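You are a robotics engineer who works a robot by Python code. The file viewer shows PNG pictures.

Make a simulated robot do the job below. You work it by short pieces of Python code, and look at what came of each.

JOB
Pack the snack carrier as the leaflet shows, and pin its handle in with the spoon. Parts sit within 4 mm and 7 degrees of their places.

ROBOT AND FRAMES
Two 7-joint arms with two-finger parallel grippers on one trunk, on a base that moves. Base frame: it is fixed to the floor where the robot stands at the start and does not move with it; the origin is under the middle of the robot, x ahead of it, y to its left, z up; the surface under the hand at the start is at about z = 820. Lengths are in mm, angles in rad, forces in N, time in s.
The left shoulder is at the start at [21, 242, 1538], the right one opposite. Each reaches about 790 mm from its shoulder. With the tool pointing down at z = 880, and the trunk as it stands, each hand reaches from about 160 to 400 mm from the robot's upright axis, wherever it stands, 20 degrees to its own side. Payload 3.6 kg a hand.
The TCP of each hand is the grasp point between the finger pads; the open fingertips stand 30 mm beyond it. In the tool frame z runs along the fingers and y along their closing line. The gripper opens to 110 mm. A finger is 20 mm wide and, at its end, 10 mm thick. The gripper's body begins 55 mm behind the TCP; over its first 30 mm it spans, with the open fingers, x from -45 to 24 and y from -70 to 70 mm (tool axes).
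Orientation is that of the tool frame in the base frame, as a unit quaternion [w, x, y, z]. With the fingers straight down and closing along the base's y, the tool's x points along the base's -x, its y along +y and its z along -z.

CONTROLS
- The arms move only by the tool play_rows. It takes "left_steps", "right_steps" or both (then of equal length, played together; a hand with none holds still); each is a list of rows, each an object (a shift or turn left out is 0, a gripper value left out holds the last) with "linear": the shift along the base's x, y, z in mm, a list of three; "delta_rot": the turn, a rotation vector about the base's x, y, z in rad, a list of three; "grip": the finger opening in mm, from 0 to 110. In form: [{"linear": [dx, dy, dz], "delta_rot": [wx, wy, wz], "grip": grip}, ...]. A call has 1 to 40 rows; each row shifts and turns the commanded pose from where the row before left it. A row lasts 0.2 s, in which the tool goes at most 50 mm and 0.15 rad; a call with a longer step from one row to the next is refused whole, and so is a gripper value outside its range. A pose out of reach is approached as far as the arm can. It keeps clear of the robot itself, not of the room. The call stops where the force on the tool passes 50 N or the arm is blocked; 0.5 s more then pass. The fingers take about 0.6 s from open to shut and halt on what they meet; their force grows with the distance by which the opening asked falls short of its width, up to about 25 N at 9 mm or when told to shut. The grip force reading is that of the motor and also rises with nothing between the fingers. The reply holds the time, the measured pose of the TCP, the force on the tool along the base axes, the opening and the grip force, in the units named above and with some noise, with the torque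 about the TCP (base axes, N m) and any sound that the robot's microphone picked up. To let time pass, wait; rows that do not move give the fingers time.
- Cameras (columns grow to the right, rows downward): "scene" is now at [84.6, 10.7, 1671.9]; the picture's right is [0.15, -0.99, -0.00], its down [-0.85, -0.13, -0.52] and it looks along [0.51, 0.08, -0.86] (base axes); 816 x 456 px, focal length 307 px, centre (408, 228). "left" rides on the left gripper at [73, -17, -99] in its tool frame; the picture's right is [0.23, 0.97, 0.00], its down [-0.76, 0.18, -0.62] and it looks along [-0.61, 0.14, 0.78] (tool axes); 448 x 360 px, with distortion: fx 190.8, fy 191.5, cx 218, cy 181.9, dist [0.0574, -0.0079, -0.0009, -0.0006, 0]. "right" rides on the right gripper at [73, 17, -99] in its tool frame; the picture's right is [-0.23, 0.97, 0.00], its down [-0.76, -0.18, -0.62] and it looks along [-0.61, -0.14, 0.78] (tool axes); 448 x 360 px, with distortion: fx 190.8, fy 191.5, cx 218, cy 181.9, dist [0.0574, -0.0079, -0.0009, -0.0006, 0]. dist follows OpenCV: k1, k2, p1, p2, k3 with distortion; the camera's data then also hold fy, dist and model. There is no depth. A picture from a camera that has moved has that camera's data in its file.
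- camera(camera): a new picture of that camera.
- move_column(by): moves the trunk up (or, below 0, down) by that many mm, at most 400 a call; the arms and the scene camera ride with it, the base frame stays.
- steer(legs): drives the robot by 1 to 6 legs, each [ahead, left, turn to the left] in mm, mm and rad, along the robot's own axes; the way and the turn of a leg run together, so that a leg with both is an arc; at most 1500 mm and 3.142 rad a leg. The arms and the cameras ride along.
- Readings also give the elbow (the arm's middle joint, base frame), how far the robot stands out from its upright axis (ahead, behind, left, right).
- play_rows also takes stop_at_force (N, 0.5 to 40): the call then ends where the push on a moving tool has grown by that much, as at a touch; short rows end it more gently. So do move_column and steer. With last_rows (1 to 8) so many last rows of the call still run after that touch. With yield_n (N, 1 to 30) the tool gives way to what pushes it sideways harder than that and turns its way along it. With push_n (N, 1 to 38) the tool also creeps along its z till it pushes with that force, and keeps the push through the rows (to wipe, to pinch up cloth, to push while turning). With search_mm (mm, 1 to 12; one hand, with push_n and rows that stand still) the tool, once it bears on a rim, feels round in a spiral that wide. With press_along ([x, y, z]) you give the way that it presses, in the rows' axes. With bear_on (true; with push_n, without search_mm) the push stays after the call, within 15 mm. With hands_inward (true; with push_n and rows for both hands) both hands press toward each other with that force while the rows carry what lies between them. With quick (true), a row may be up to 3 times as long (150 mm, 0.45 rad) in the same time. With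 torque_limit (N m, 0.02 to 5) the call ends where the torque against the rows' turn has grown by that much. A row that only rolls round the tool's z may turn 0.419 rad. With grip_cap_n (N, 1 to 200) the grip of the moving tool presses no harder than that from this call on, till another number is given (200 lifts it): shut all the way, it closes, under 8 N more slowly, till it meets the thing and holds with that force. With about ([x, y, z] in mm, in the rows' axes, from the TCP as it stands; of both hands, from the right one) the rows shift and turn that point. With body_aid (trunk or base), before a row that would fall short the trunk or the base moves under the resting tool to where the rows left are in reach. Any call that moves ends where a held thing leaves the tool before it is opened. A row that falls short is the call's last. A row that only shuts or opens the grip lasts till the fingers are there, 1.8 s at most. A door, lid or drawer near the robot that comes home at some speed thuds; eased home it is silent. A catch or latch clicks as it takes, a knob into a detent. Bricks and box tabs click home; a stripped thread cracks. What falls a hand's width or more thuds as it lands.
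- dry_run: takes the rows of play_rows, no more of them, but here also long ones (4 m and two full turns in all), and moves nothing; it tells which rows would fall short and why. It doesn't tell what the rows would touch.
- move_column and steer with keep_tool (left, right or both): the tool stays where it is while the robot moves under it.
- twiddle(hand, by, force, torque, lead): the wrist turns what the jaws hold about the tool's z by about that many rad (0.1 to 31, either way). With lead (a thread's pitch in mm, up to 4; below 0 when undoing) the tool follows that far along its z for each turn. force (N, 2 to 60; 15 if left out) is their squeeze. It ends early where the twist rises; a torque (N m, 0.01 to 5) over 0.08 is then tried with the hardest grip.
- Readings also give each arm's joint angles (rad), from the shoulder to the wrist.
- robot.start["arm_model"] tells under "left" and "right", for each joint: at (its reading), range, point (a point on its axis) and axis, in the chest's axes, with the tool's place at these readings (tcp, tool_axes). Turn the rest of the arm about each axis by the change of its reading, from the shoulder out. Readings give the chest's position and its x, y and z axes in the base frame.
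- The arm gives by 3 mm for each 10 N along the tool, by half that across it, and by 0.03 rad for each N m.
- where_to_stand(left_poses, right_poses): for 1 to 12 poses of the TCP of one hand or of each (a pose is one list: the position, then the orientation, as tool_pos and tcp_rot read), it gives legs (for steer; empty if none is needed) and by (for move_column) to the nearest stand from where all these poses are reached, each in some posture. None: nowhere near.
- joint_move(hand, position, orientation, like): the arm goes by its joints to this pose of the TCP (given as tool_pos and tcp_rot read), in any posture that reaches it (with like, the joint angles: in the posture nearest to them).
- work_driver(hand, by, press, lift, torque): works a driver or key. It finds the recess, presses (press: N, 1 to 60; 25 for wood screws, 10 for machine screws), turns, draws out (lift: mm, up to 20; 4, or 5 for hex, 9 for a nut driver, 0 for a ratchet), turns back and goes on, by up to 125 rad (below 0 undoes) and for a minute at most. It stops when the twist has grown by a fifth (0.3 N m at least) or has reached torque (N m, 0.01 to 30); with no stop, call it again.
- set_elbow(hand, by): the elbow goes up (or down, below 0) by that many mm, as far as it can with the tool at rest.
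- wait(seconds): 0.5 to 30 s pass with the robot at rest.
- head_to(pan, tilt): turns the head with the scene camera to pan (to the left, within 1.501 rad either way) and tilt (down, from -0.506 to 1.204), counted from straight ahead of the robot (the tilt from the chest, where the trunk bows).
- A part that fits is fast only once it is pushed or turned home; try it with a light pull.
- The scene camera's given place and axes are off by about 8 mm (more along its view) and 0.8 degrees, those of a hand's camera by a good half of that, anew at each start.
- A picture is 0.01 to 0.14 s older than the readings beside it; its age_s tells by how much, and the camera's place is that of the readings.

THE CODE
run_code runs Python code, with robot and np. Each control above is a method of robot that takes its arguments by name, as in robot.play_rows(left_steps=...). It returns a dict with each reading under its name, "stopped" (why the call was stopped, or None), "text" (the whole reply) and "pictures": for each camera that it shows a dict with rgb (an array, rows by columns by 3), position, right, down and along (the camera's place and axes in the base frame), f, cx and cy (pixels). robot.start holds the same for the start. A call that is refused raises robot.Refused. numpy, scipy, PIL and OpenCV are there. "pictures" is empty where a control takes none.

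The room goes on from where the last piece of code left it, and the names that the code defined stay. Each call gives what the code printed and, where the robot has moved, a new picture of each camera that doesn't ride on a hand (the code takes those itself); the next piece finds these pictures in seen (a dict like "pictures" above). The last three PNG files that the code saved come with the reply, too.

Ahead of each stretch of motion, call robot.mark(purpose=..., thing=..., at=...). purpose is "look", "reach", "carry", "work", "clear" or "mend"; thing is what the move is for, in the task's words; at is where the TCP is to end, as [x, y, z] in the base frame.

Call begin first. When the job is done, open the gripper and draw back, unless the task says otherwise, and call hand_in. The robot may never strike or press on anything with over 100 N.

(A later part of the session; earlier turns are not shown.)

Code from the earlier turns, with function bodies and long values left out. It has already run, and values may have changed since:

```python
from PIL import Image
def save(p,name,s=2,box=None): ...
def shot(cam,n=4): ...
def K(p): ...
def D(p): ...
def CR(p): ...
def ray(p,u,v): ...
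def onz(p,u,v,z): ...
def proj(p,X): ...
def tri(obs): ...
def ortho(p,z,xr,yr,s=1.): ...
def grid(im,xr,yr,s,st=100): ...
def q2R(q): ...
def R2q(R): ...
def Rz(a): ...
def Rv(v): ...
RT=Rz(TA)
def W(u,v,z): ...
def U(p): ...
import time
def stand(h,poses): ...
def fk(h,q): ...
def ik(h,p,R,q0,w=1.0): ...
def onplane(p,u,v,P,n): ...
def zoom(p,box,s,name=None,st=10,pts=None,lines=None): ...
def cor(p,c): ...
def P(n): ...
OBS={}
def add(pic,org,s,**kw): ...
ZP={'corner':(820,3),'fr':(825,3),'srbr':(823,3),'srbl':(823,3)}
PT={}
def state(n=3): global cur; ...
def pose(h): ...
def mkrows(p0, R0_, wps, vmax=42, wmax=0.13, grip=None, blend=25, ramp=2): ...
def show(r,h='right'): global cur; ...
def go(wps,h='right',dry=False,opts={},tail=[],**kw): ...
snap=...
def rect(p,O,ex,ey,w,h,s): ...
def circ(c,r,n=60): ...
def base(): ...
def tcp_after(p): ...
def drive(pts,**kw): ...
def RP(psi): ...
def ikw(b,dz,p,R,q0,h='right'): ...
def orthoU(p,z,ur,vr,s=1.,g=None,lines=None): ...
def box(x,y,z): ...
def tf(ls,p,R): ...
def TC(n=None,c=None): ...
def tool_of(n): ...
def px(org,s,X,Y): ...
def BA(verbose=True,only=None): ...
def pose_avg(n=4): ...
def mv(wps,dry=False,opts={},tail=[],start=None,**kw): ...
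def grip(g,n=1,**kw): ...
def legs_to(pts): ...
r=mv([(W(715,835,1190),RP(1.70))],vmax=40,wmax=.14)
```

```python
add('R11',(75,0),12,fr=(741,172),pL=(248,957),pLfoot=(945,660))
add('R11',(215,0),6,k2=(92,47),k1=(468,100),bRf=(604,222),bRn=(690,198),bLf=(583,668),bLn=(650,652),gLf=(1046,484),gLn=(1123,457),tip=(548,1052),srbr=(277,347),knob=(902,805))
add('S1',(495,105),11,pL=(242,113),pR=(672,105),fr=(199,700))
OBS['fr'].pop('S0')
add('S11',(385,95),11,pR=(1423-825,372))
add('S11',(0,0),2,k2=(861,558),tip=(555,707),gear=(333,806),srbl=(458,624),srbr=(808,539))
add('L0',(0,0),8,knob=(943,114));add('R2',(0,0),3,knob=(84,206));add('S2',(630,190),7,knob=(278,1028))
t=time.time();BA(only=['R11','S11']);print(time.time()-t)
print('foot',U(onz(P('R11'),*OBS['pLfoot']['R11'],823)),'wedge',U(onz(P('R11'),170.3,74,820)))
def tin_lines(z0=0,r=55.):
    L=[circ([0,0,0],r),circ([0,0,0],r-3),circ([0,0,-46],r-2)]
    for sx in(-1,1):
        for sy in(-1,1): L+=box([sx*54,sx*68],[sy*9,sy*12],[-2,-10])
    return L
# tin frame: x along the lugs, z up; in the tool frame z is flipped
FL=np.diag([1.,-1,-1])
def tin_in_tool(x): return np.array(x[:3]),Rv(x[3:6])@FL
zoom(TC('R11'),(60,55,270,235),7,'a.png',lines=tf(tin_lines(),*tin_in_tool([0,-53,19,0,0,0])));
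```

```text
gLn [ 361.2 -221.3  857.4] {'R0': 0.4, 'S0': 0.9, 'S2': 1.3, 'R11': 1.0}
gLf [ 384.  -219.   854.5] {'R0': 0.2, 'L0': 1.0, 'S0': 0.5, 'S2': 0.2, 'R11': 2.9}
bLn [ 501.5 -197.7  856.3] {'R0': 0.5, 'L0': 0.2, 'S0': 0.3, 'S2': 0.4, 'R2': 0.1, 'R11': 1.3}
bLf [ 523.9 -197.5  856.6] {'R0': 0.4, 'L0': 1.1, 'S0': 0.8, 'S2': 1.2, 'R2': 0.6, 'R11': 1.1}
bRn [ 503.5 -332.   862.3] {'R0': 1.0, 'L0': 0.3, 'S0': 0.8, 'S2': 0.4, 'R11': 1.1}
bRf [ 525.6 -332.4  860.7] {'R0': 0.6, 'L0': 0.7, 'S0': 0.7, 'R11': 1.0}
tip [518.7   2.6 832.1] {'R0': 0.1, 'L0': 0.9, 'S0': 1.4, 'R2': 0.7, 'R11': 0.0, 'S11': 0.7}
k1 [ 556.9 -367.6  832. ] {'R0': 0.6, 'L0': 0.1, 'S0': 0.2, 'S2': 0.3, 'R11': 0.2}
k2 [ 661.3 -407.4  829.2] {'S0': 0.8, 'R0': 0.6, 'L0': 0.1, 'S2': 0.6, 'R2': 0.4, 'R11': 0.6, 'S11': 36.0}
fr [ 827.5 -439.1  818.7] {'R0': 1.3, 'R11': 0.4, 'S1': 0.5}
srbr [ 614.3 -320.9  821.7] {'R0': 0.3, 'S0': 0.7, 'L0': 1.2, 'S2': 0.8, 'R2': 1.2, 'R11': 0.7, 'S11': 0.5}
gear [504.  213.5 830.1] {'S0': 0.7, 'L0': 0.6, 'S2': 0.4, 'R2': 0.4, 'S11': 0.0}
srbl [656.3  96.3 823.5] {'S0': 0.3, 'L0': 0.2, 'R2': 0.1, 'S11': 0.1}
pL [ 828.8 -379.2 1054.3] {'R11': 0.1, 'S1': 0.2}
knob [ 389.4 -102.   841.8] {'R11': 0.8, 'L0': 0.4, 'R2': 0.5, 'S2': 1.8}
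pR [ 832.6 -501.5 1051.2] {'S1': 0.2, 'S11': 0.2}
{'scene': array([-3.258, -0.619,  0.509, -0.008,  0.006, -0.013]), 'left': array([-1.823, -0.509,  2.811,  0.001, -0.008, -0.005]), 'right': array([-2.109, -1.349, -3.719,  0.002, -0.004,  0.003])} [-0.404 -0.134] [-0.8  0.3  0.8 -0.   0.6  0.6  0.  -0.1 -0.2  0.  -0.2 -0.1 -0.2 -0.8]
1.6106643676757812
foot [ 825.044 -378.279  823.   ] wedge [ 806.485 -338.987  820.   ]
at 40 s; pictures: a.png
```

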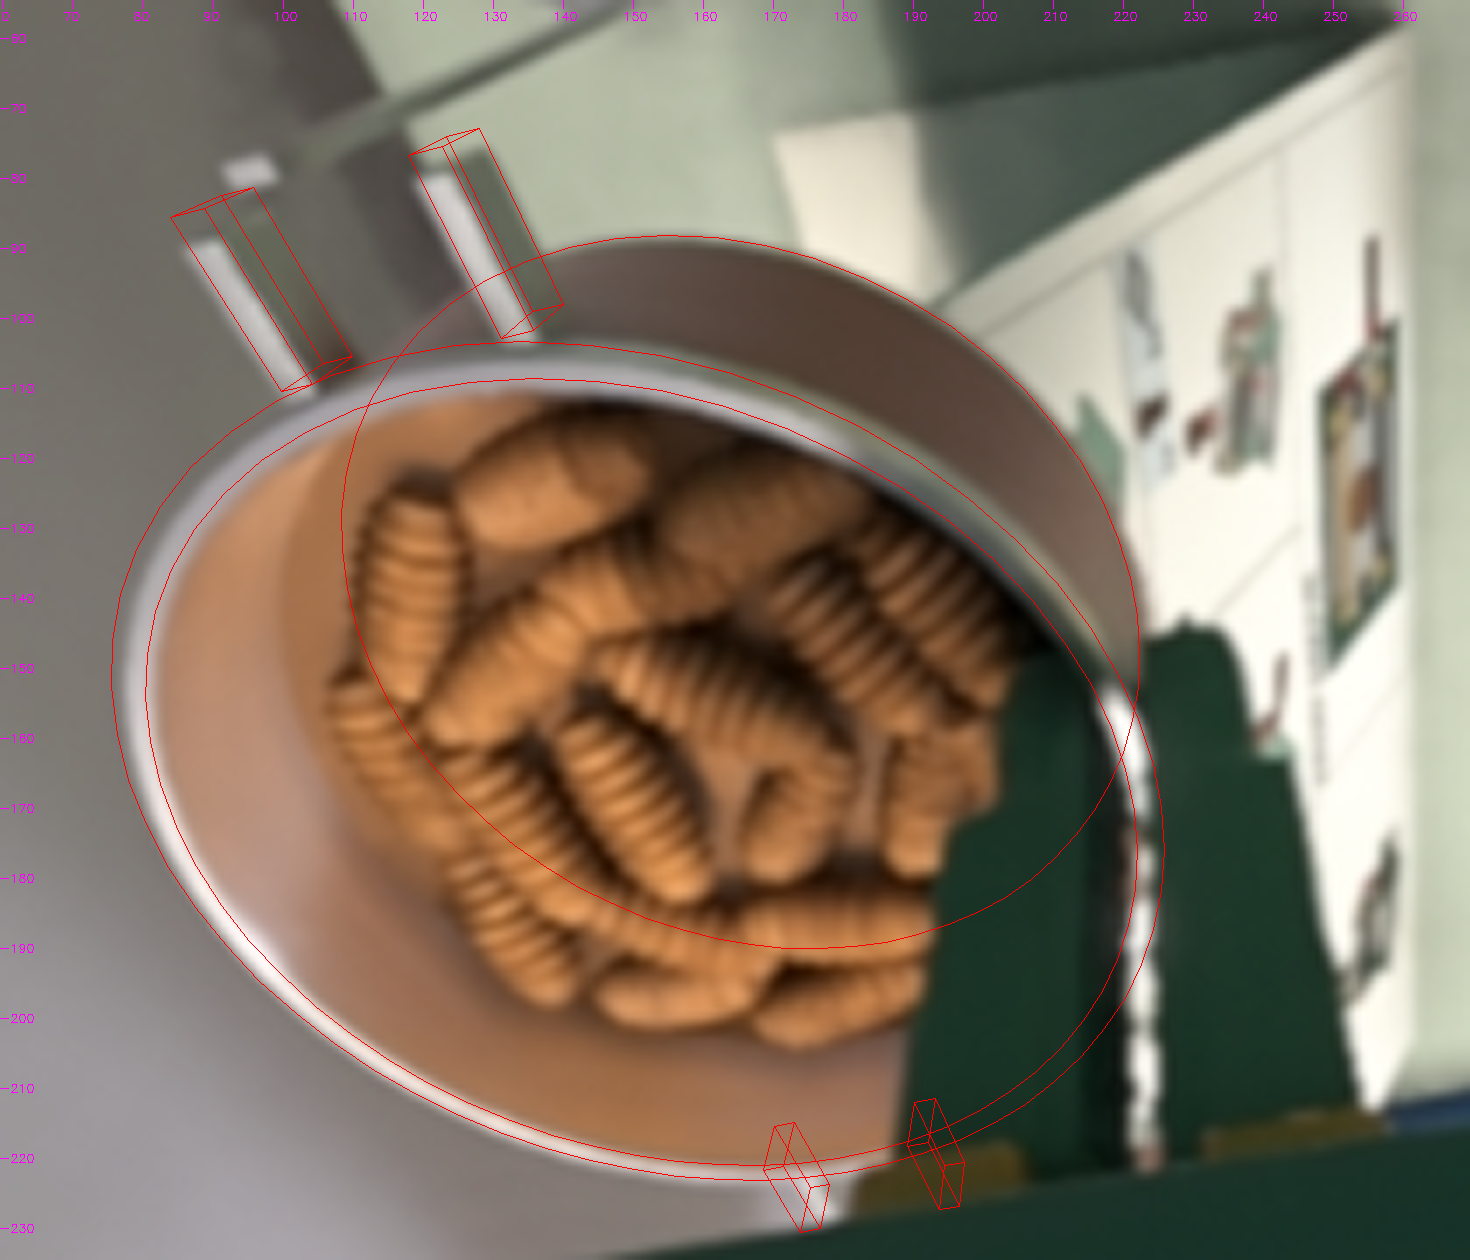

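```python
OBS['k1']['S11']=OBS['k2'].pop('S11');ZP['fr']=(823,2)
drive([(156,-285,.60)])
time.sleep(.6)
snap('R12','right',6);print(U(tool_of('R12')[0]))
r=mv([(W(776.5,-441,1134),RP(1.592))],vmax=30,start=tool_of('R12'))
snap('S13','scene',6);snap('R13','right',8);print(U(tool_of('R13')[0]))
save(P('S13'),'a.png',2)
zoom(P('R12'),(60,30,240,160),8,'b.png',pts=[PT['pL'],PT['pR'],PT['fr']]);zoom(P('R13'),(60,30,240,160),8,'c.png',pts=[PT['pL'],PT['pR'],PT['fr']]);
```

```text
stop None t 41.7 | tcp(uv) [ 723.5 -448.7 1190.6] rot [0.005 0.004 1.551] F [-0.5  0.5 -1.4] M [ 0.02  0.09 -0.04] w 4.2 25.2 
 q [1.342, -0.302, 1.23, 1.901, 0.81, 2.423, -0.26] elbow [ 527. -245. 1298.]
base (array([ 156.643, -286.856,    0.601]), array([ 175.156, -283.951, 1368.7  ,    0.604])) [435.0, 311.0, 601.0, 530.0]
[ 722.978 -449.308 1191.842]
stop None t 43.2 | tcp(uv) [ 776.3 -442.  1130.6] rot [0.    0.    1.586] F [-0.5  0.5 -2.3] M [ 0.03  0.12 -0.02] w 4.1 25.1 
 q [1.154, -0.178, 1.148, 1.646, 1.08, 2.44, -0.072] elbow [ 535. -282. 1241.]
  > right joints allow a turn about the tool's z of: [3.316, -3.84]
[ 775.577 -441.522 1130.578]
at 43 s; pictures: scene, a.png, b.png, c.png
```

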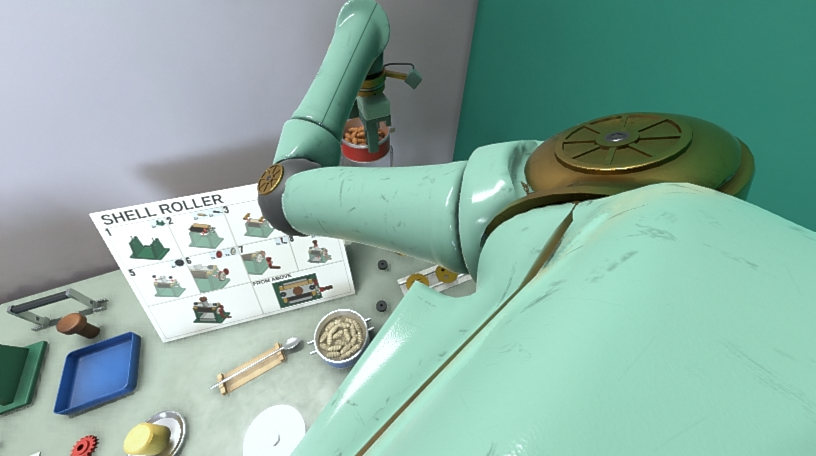

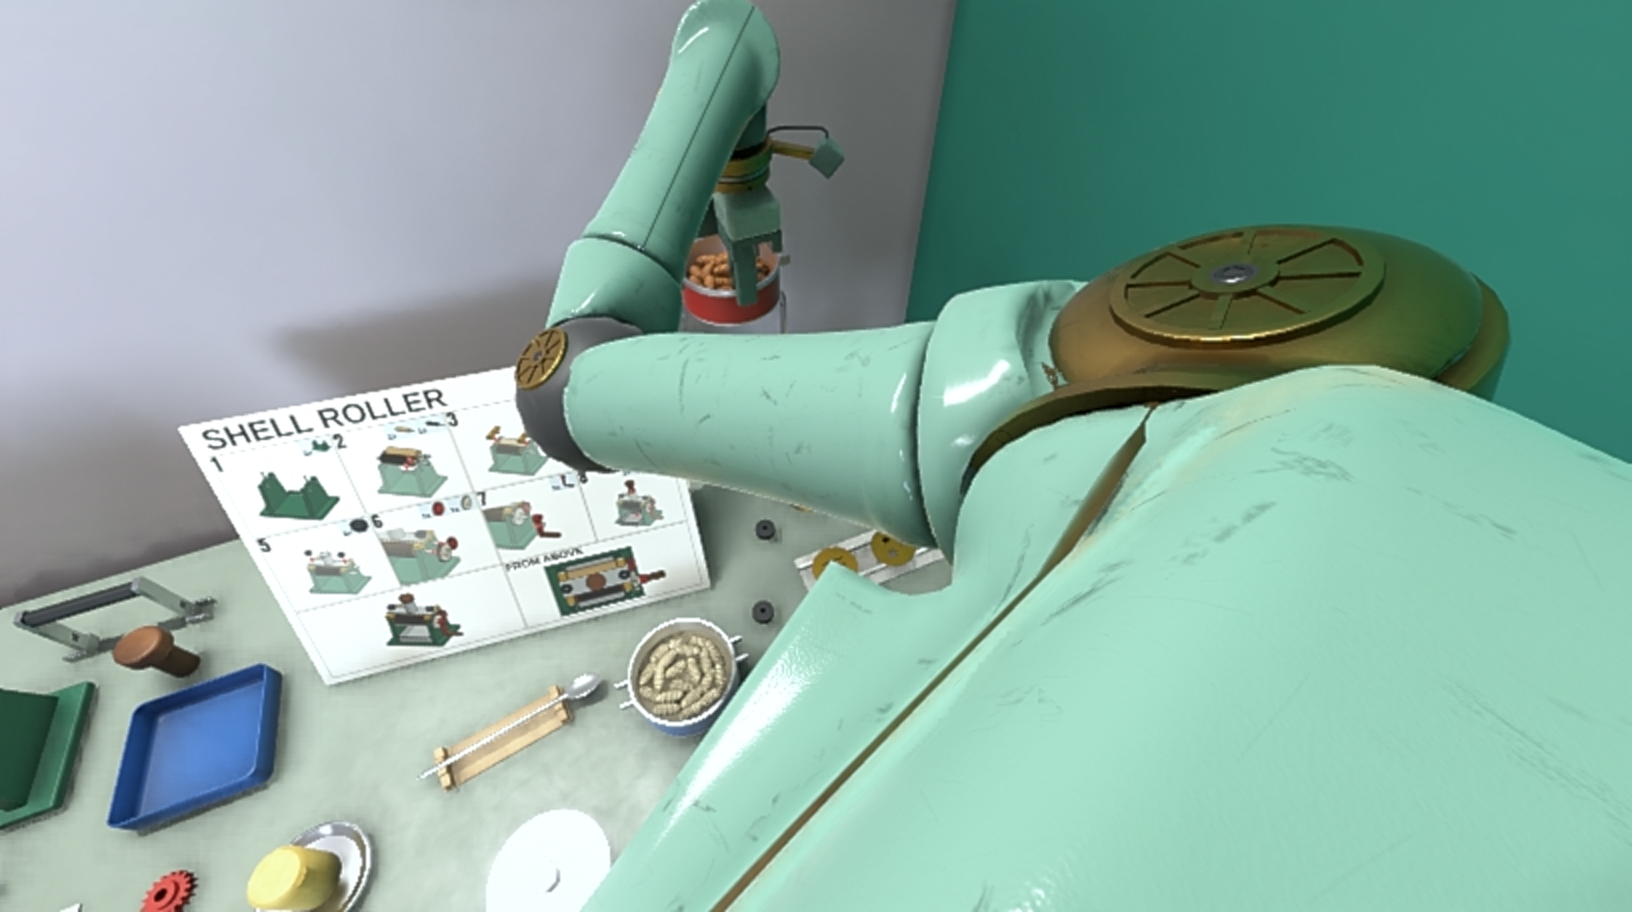

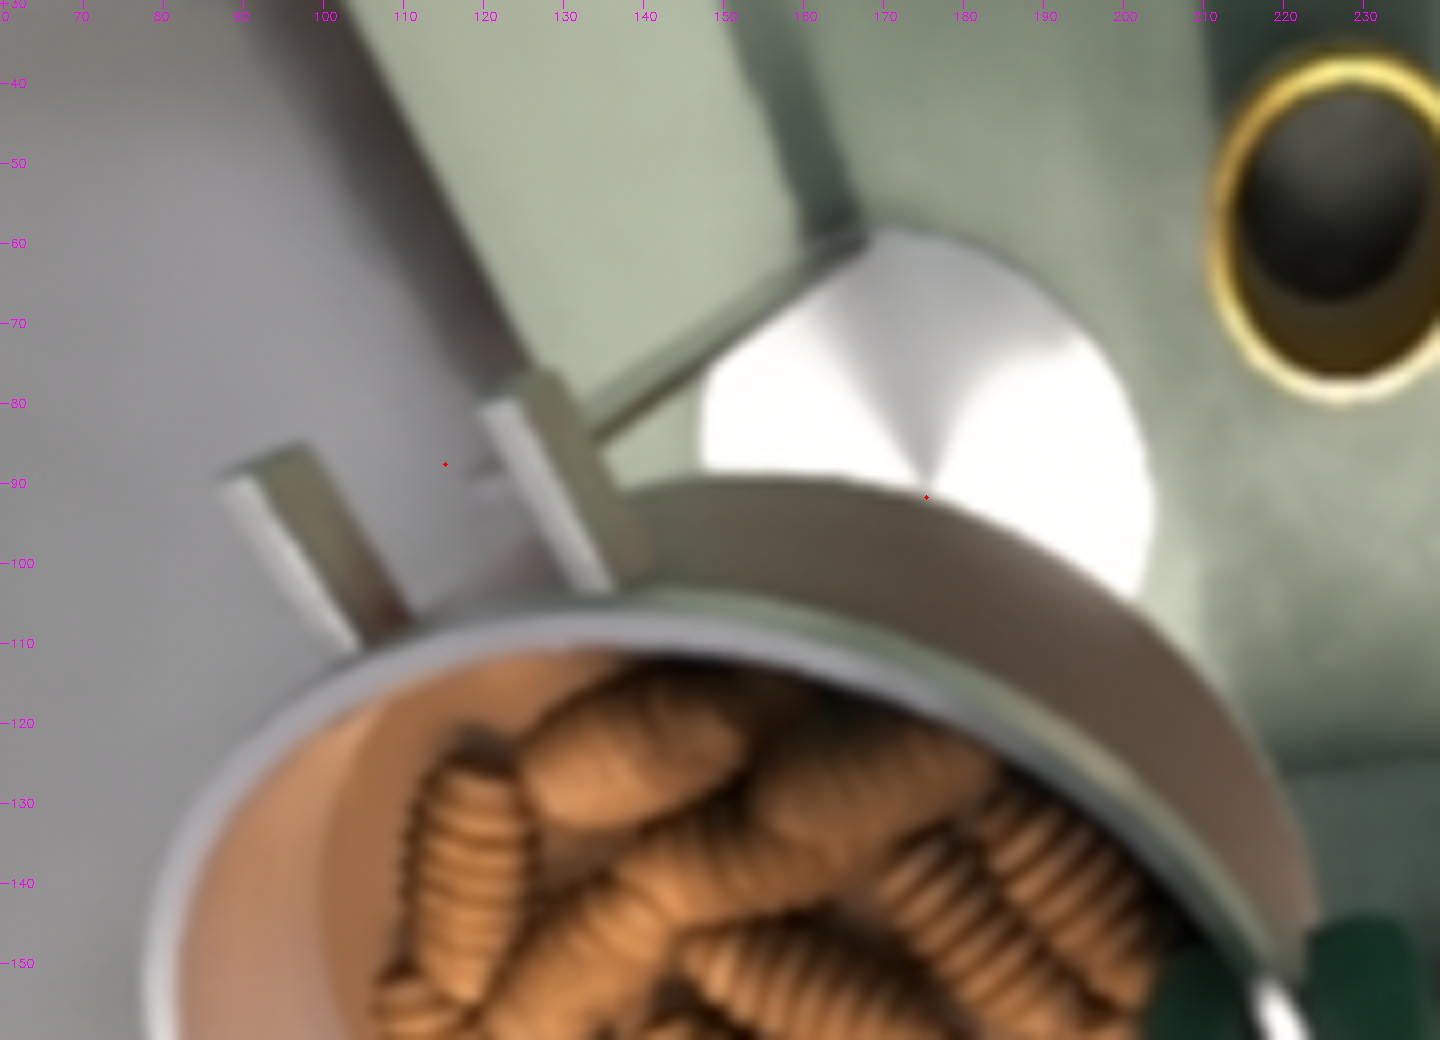

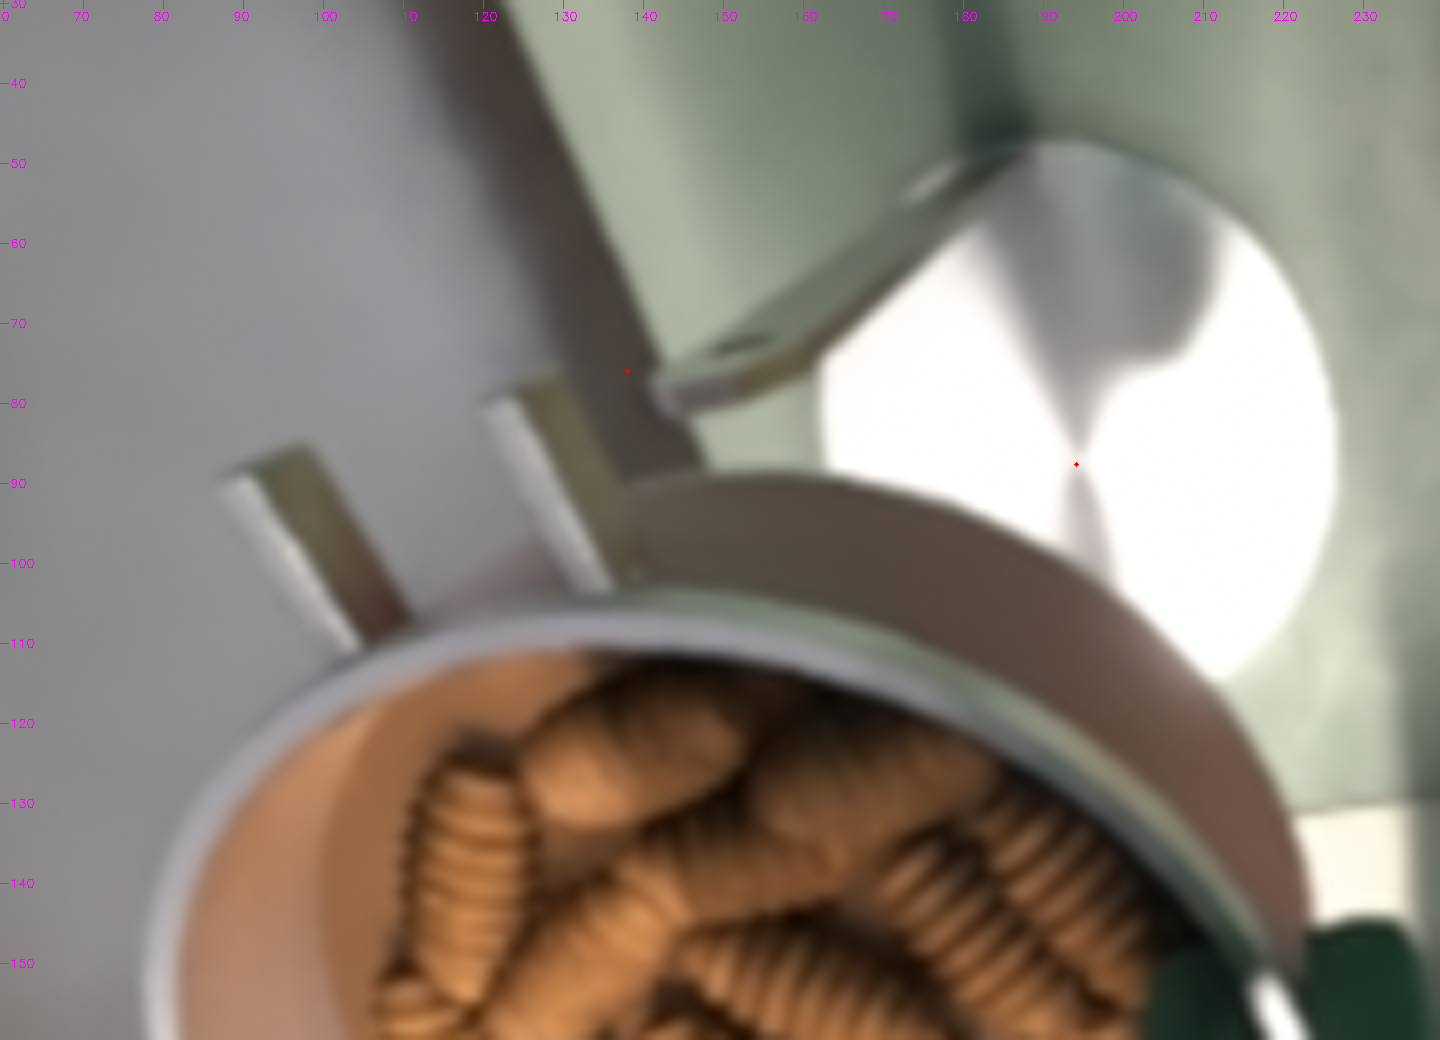

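```python
add('R12',(60,30),8,pR=(487,482),fr=(929,494));add('R13',(60,30),8,pR=(666,399),fr=(1080,462))
add('S13',(0,0),2,k2=(765,527),k1=(763,610),tip=(417,777),gear=(165,894),srbl=(329,684),srbr=(710,586))
BA(only=['R12','R13']);print(U(PT['pL']))
p,R=tool_of('R13')
for k in('pL','pR','fr'): print(k,R.T@(PT[k]-p))
print('foot',U(onz(P('R13'),*px((60,30),8,1012,148),823)),U(onz(P('R12'),*px((60,30),8,848,236),823)))
for z in(1050,1053,1056): print(z,U(onz(P('R13'),*OBS['pR']['R13'],z)),U(onz(P('R12'),*OBS['pR']['R12'],z)),U(onz(P('R11'),*OBS['pL']['R11'],z)))
zoom(P('S13'),(325,100,415,175),14,'a.png',pts=[PT['pL'],PT['pR']]);
```

```text
fr [ 826.8 -439.2  819.5] {'R0': 1.4, 'R11': 0.6, 'S1': 0.4, 'R12': 0.3, 'R13': 0.2}
pR [ 828.3 -498.8 1054.3] {'S1': 0.1, 'S11': 0.3, 'R12': 1.4, 'R13': 0.6}
{'scene': array([-3.273,  0.692,  0.501, -0.007,  0.007, -0.014]), 'left': array([-1.531, -0.939,  2.904,  0.001, -0.009, -0.006]), 'right': array([-2.104, -1.264, -3.968,  0.001, -0.004,  0.002])} [-0.399 -0.438] [-0.8  0.3  0.8 -0.1  0.6  0.6 -0.  -0.1 -0.2  0.1 -0.2 -0.1 -0.2 -0.9]
[ 828.865 -379.247 1054.5  ]
pL [-61.468 -54.121  76.146]
pR [ 58.058 -51.931  76.173]
fr [ -1.287 -51.215 311.063]
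foot [ 822.054 -501.117  823.   ] [ 822.06  -500.944  823.   ]
1050 [ 830.47  -498.347 1050.   ] [ 828.937 -498.027 1050.   ] [ 831.481 -379.017 1050.   ]
1053 [ 829.322 -498.682 1053.   ] [ 827.424 -498.373 1053.   ] [ 829.713 -379.184 1053.   ]
1056 [ 828.174 -499.018 1056.   ] [ 825.912 -498.718 1056.   ] [ 827.945 -379.351 1056.   ]
at 43 s; pictures: a.png
```

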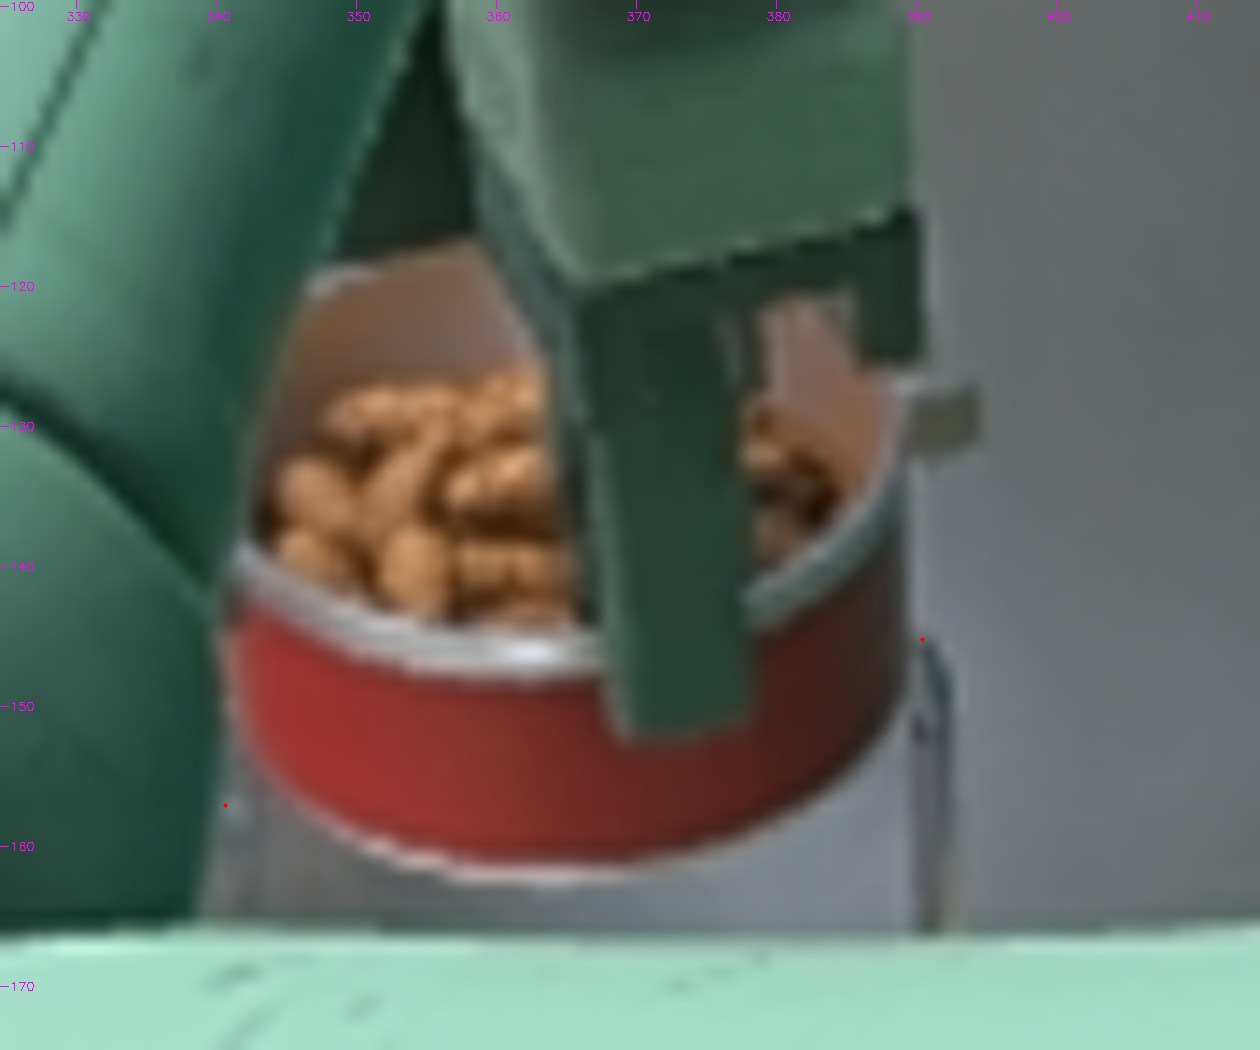

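```python
p,R=tool_of('R13')
r=mv([(W(775.6,-440.4,1115),RP(1.57)),(W(775.6,-440.4,1058),None)],vmax=10,ramp=0,blend=4,opts=dict(stop_at_force=2.5),start=(p,R))
snap('S14','scene',4);snap('R14','right',6);print(U(tool_of('R14')[0]))
zoom(P('R14'),(60,55,270,240),7,'a.png',pts=[PT['pL'],PT['pR'],PT['fr']]);
```

```text
stop stopped in row 6 (right hand): the force on the tool changed by as much as was asked; the commanded pose now lies on the row's line, as far along as the tool got t 45.7 | tcp(uv) [ 779.  -440.2 1089.1] rot [-0.004  0.003  1.576] F [-0.2 -0.6 -2. ] M [0.   0.11 0.03] w 4.3 24.8 
 q [1.026, -0.159, 1.108, 1.606, 1.248, 2.407, 0.042] elbow [ 527. -295. 1207.]
  > right joints allow a turn about the tool's z of: [3.142, -3.316]
  > stopped in row 6 (right hand): the force on the tool changed by as much as was asked; the commanded pose now lies on the row's line, as far along as the tool got
[ 777.907 -438.573 1088.81 ]
at 46 s; pictures: scene, a.png
```

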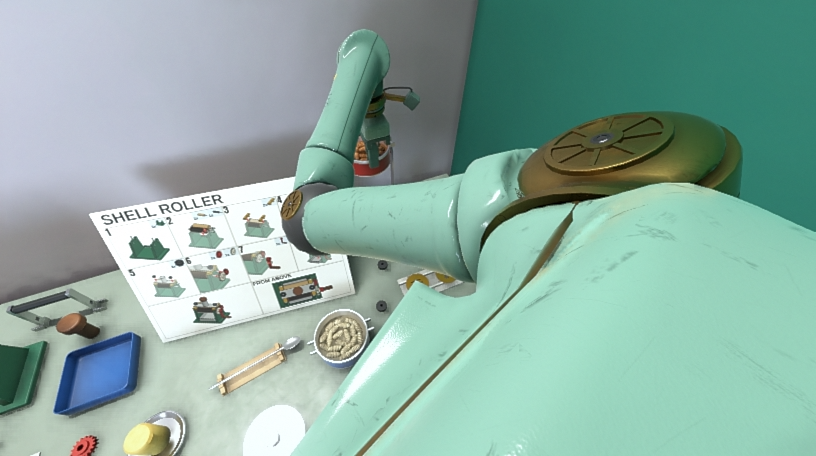

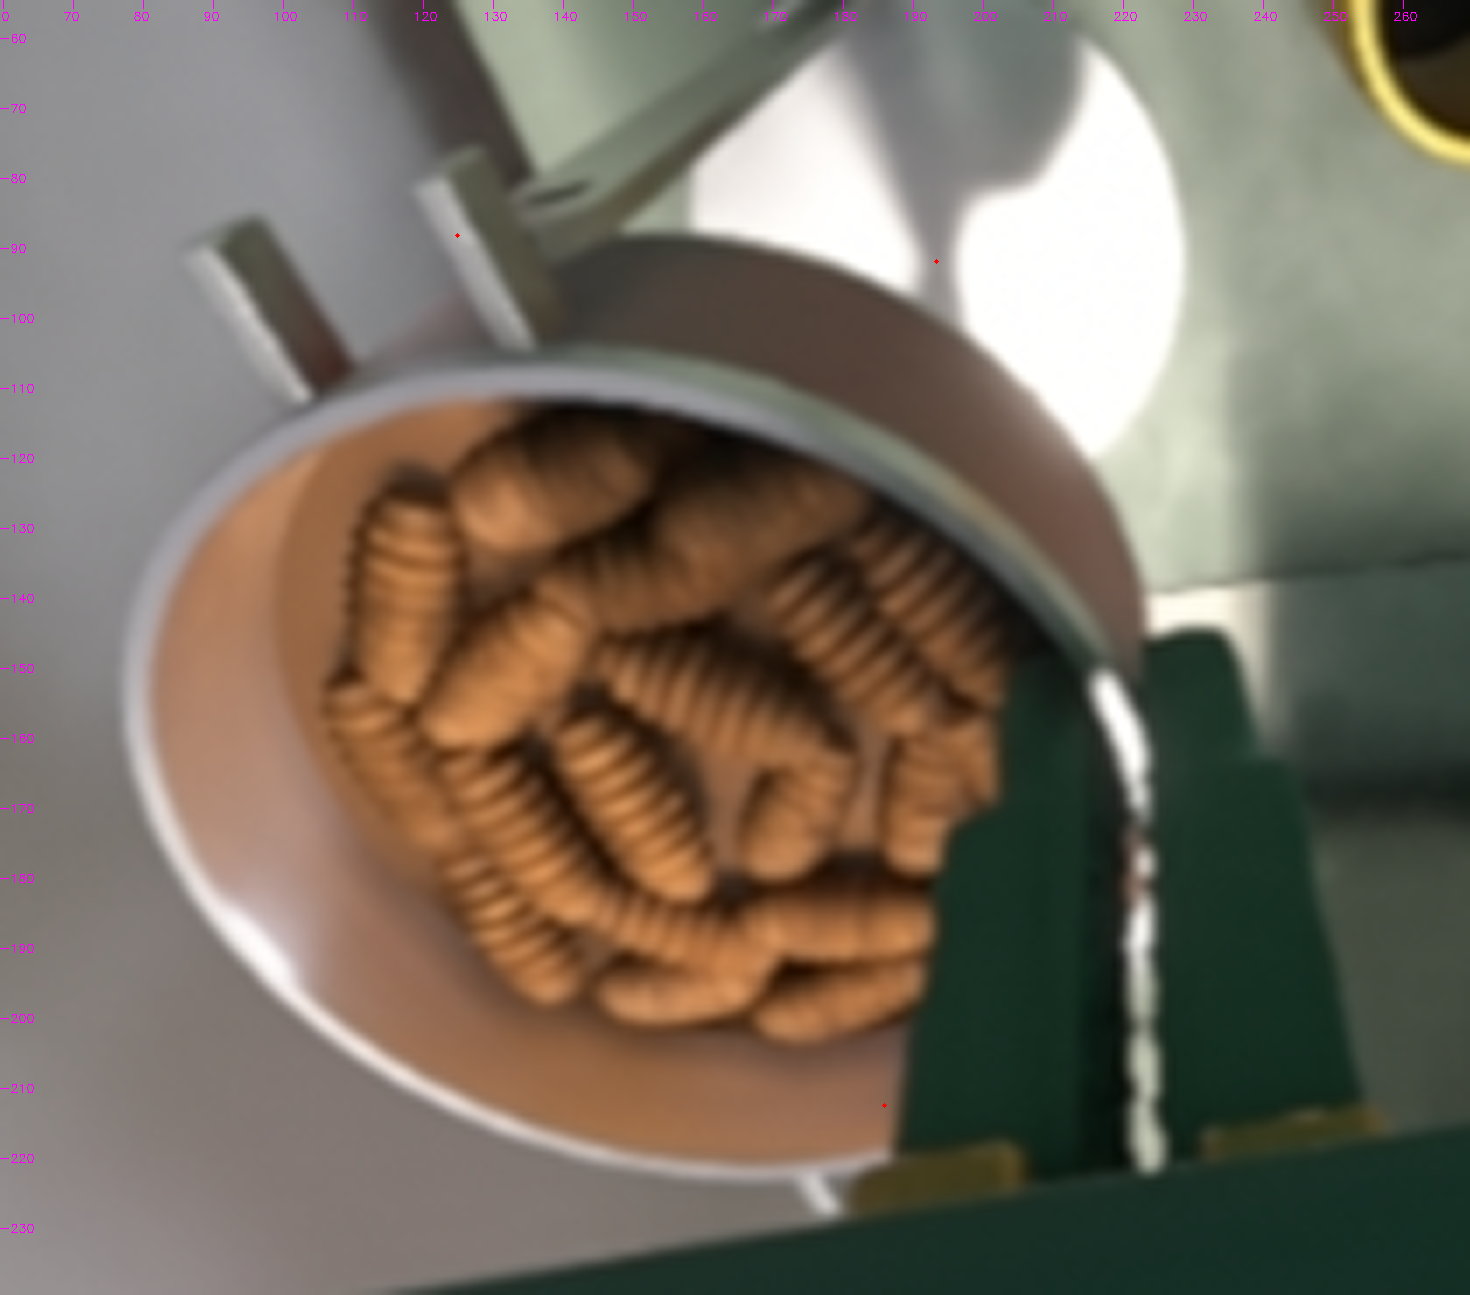

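```python
def frame_lines(c,yaw,top=1054.5,w=6.,z0=823,sp=59.7):
    L=[circ([0,0,z0],60)]
    for s in(-1,1):
        L+=box([-w,w],[s*(sp-1.7),s*(sp+1.7)],[z0,top-10])+box([-2.5,2.5],[s*(sp-1.7),s*(sp+1.7)],[top,top])
    return tf(L,W(c[0],c[1],0),RT@Rz(yaw))
fl=frame_lines((828,-439.1),0)
Image.fromarray(np.hstack([zoom(P(n),(110,35,240,125),7,lines=fl) for n in('R13','R14')])).save('a.png')
zoom(P('S14'),(335,120,415,195),14,'b.png',pts=[PT['pL'],PT['pR']])
a=P('R13')['rgb'].mean(2);b=P('R14')['rgb'].mean(2)
save(np.dstack([a,b,b]).astype(np.uint8),'c.png',7,(60,55,270,240))
```

```text
at 46 s; pictures: a.png, b.png, c.png
```

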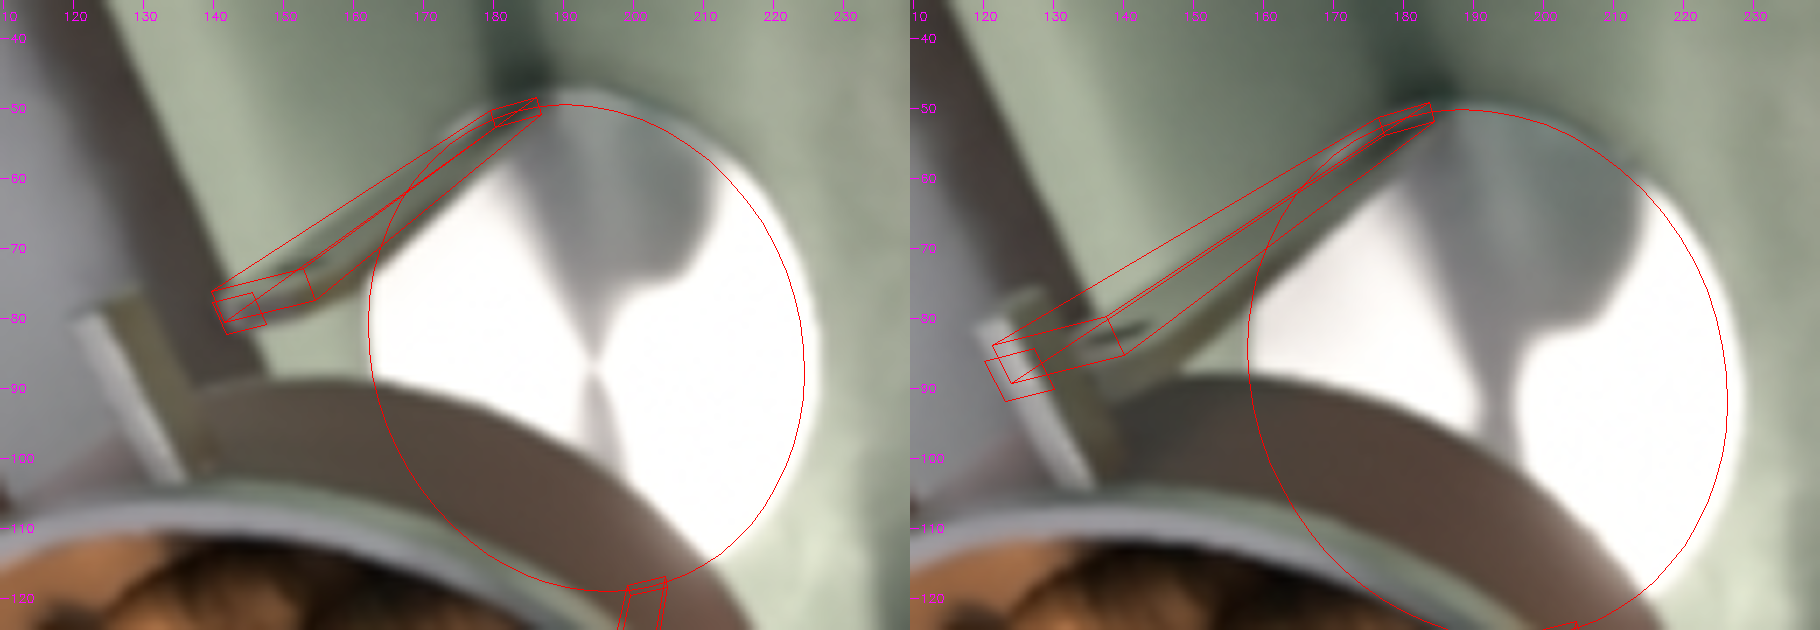

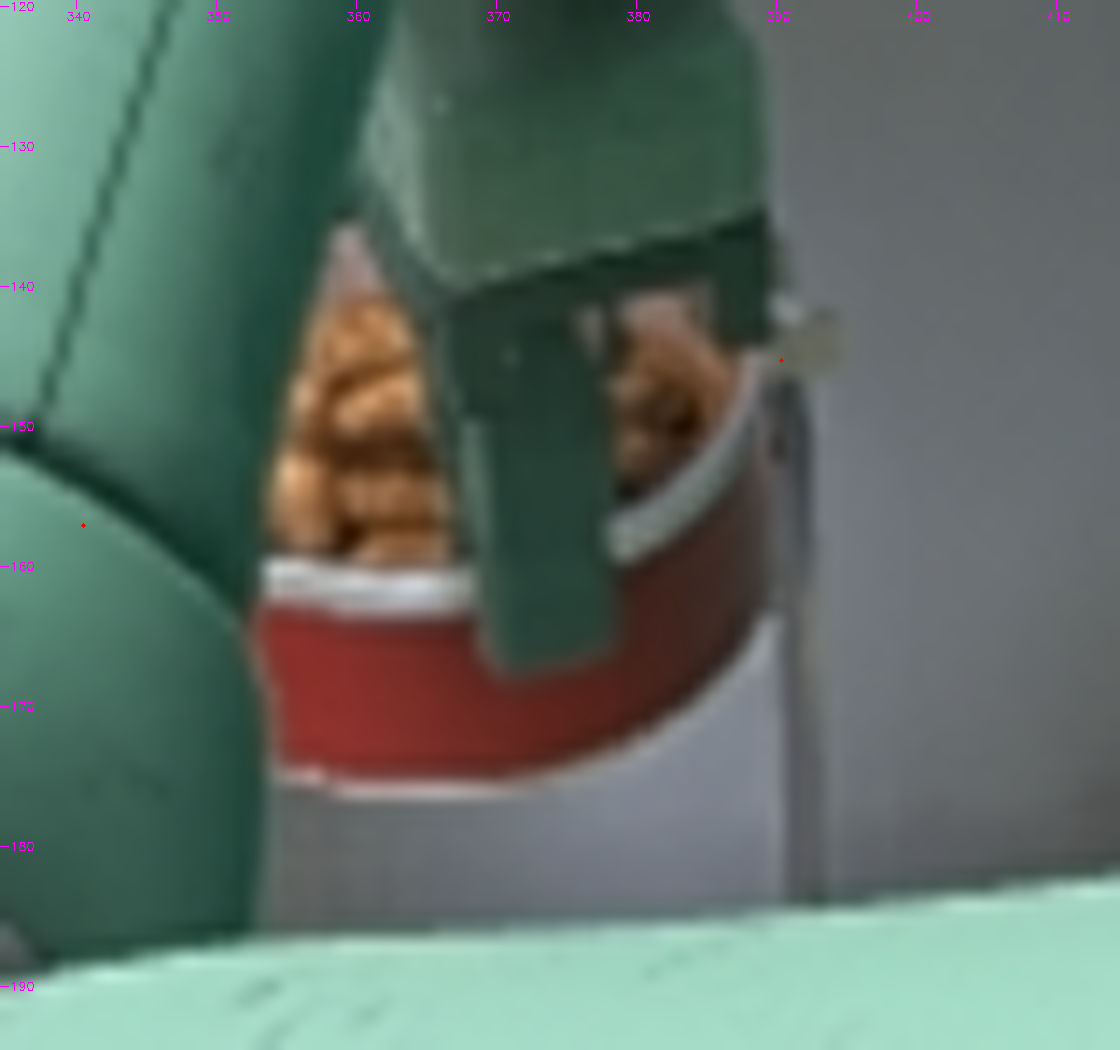

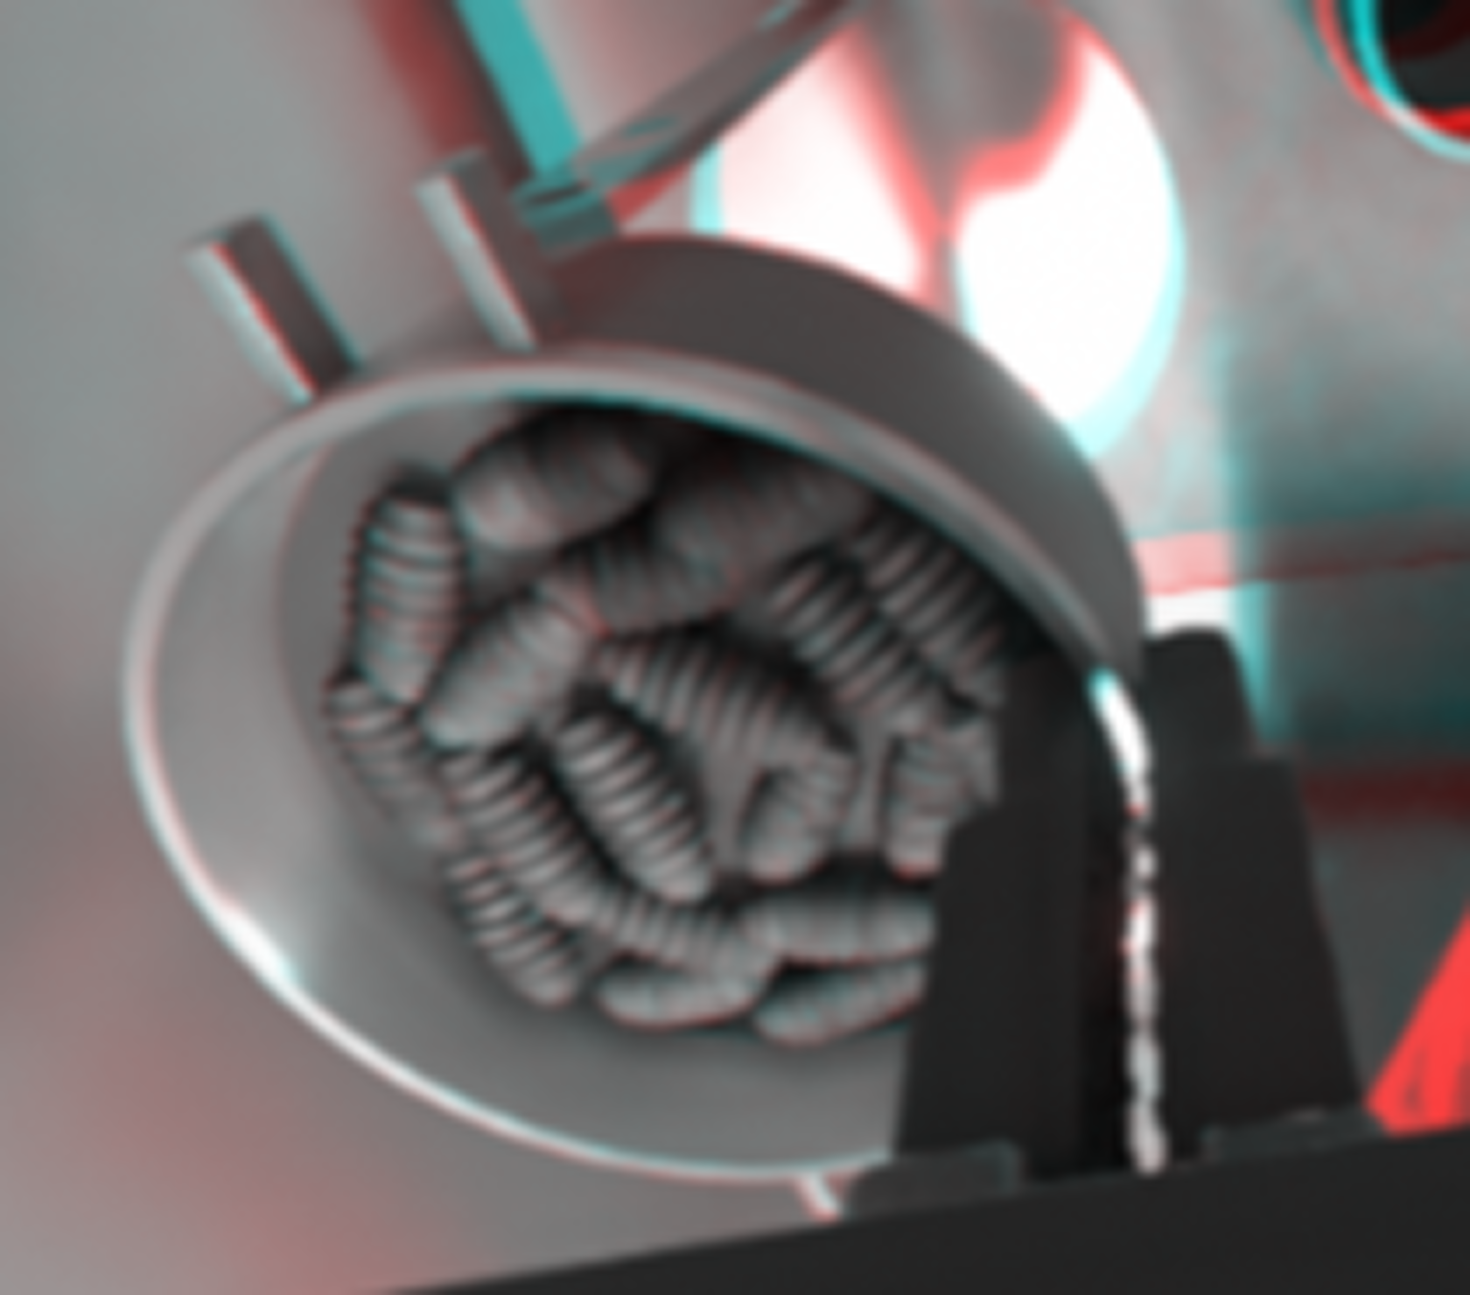

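```python
add('R13',(60,30),8,hR=(742,344));add('R14',(60,55),7,hR=(555,196))
X,res=tri([(P(n),*uv) for n,uv in OBS['hR'].items()]);print(U(X),res)
p,R=tool_of('R14');print(R.T@(X-p))
for z in(1036,1040,1044,1048): print(z,[U(onz(P(n),*OBS['hR'][n],z)).round(1) for n in('R13','R14')])
for n,uv in(('S11',px((385,95),11,1413-825,445)),('S13',px((325,100),14,921,727)),('S14',px((335,120),14,777,443)),('S11',OBS['pR']['S11']),('S13',px((325,100),14,928,645)),('S1',OBS['pR']['S1'])):
    print(n,U(onplane(P(n),*uv,W(826,0,0),W(1,0,0))))
zoom(P('S14'),(335,120,415,195),14,'b.png',lines=tf(tf(tin_lines(),*tin_in_tool([-1.3,-52.6,19,0,0,0]))+box([-10,10],[2,12],[10,30]),p,R))
Image.fromarray(np.hstack([orthoU(P(n),823,(750,900),(-515,-365),3,25) for n in('R11','R12','R13','R14')])).save('a.png')
```

```text
[ 821.538 -499.964 1046.221] [array([0.8, 1.3]), array([-1.1, -1.6])]
[ 61.524 -43.285  42.751]
1036 [array([ 825.1, -500. , 1036. ]), array([ 825.5, -497.8, 1036. ])]
1040 [array([ 823.8, -500.4, 1040. ]), array([ 823.9, -498.2, 1040. ])]
1044 [array([ 822.5, -500.8, 1044. ]), array([ 822.2, -498.7, 1044. ])]
1048 [array([ 821.2, -501.1, 1048. ]), array([ 820.6, -499.2, 1048. ])]
S11 [ 826.    -497.483 1037.33 ]
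S13 [ 826.    -497.198 1038.268]
S14 [ 826.    -496.742 1039.28 ]
S11 [ 826.    -498.06  1056.532]
S13 [ 826.    -499.007 1054.766]
S1 [ 826.    -497.448 1056.001]
at 46 s; pictures: b.png, a.png
```

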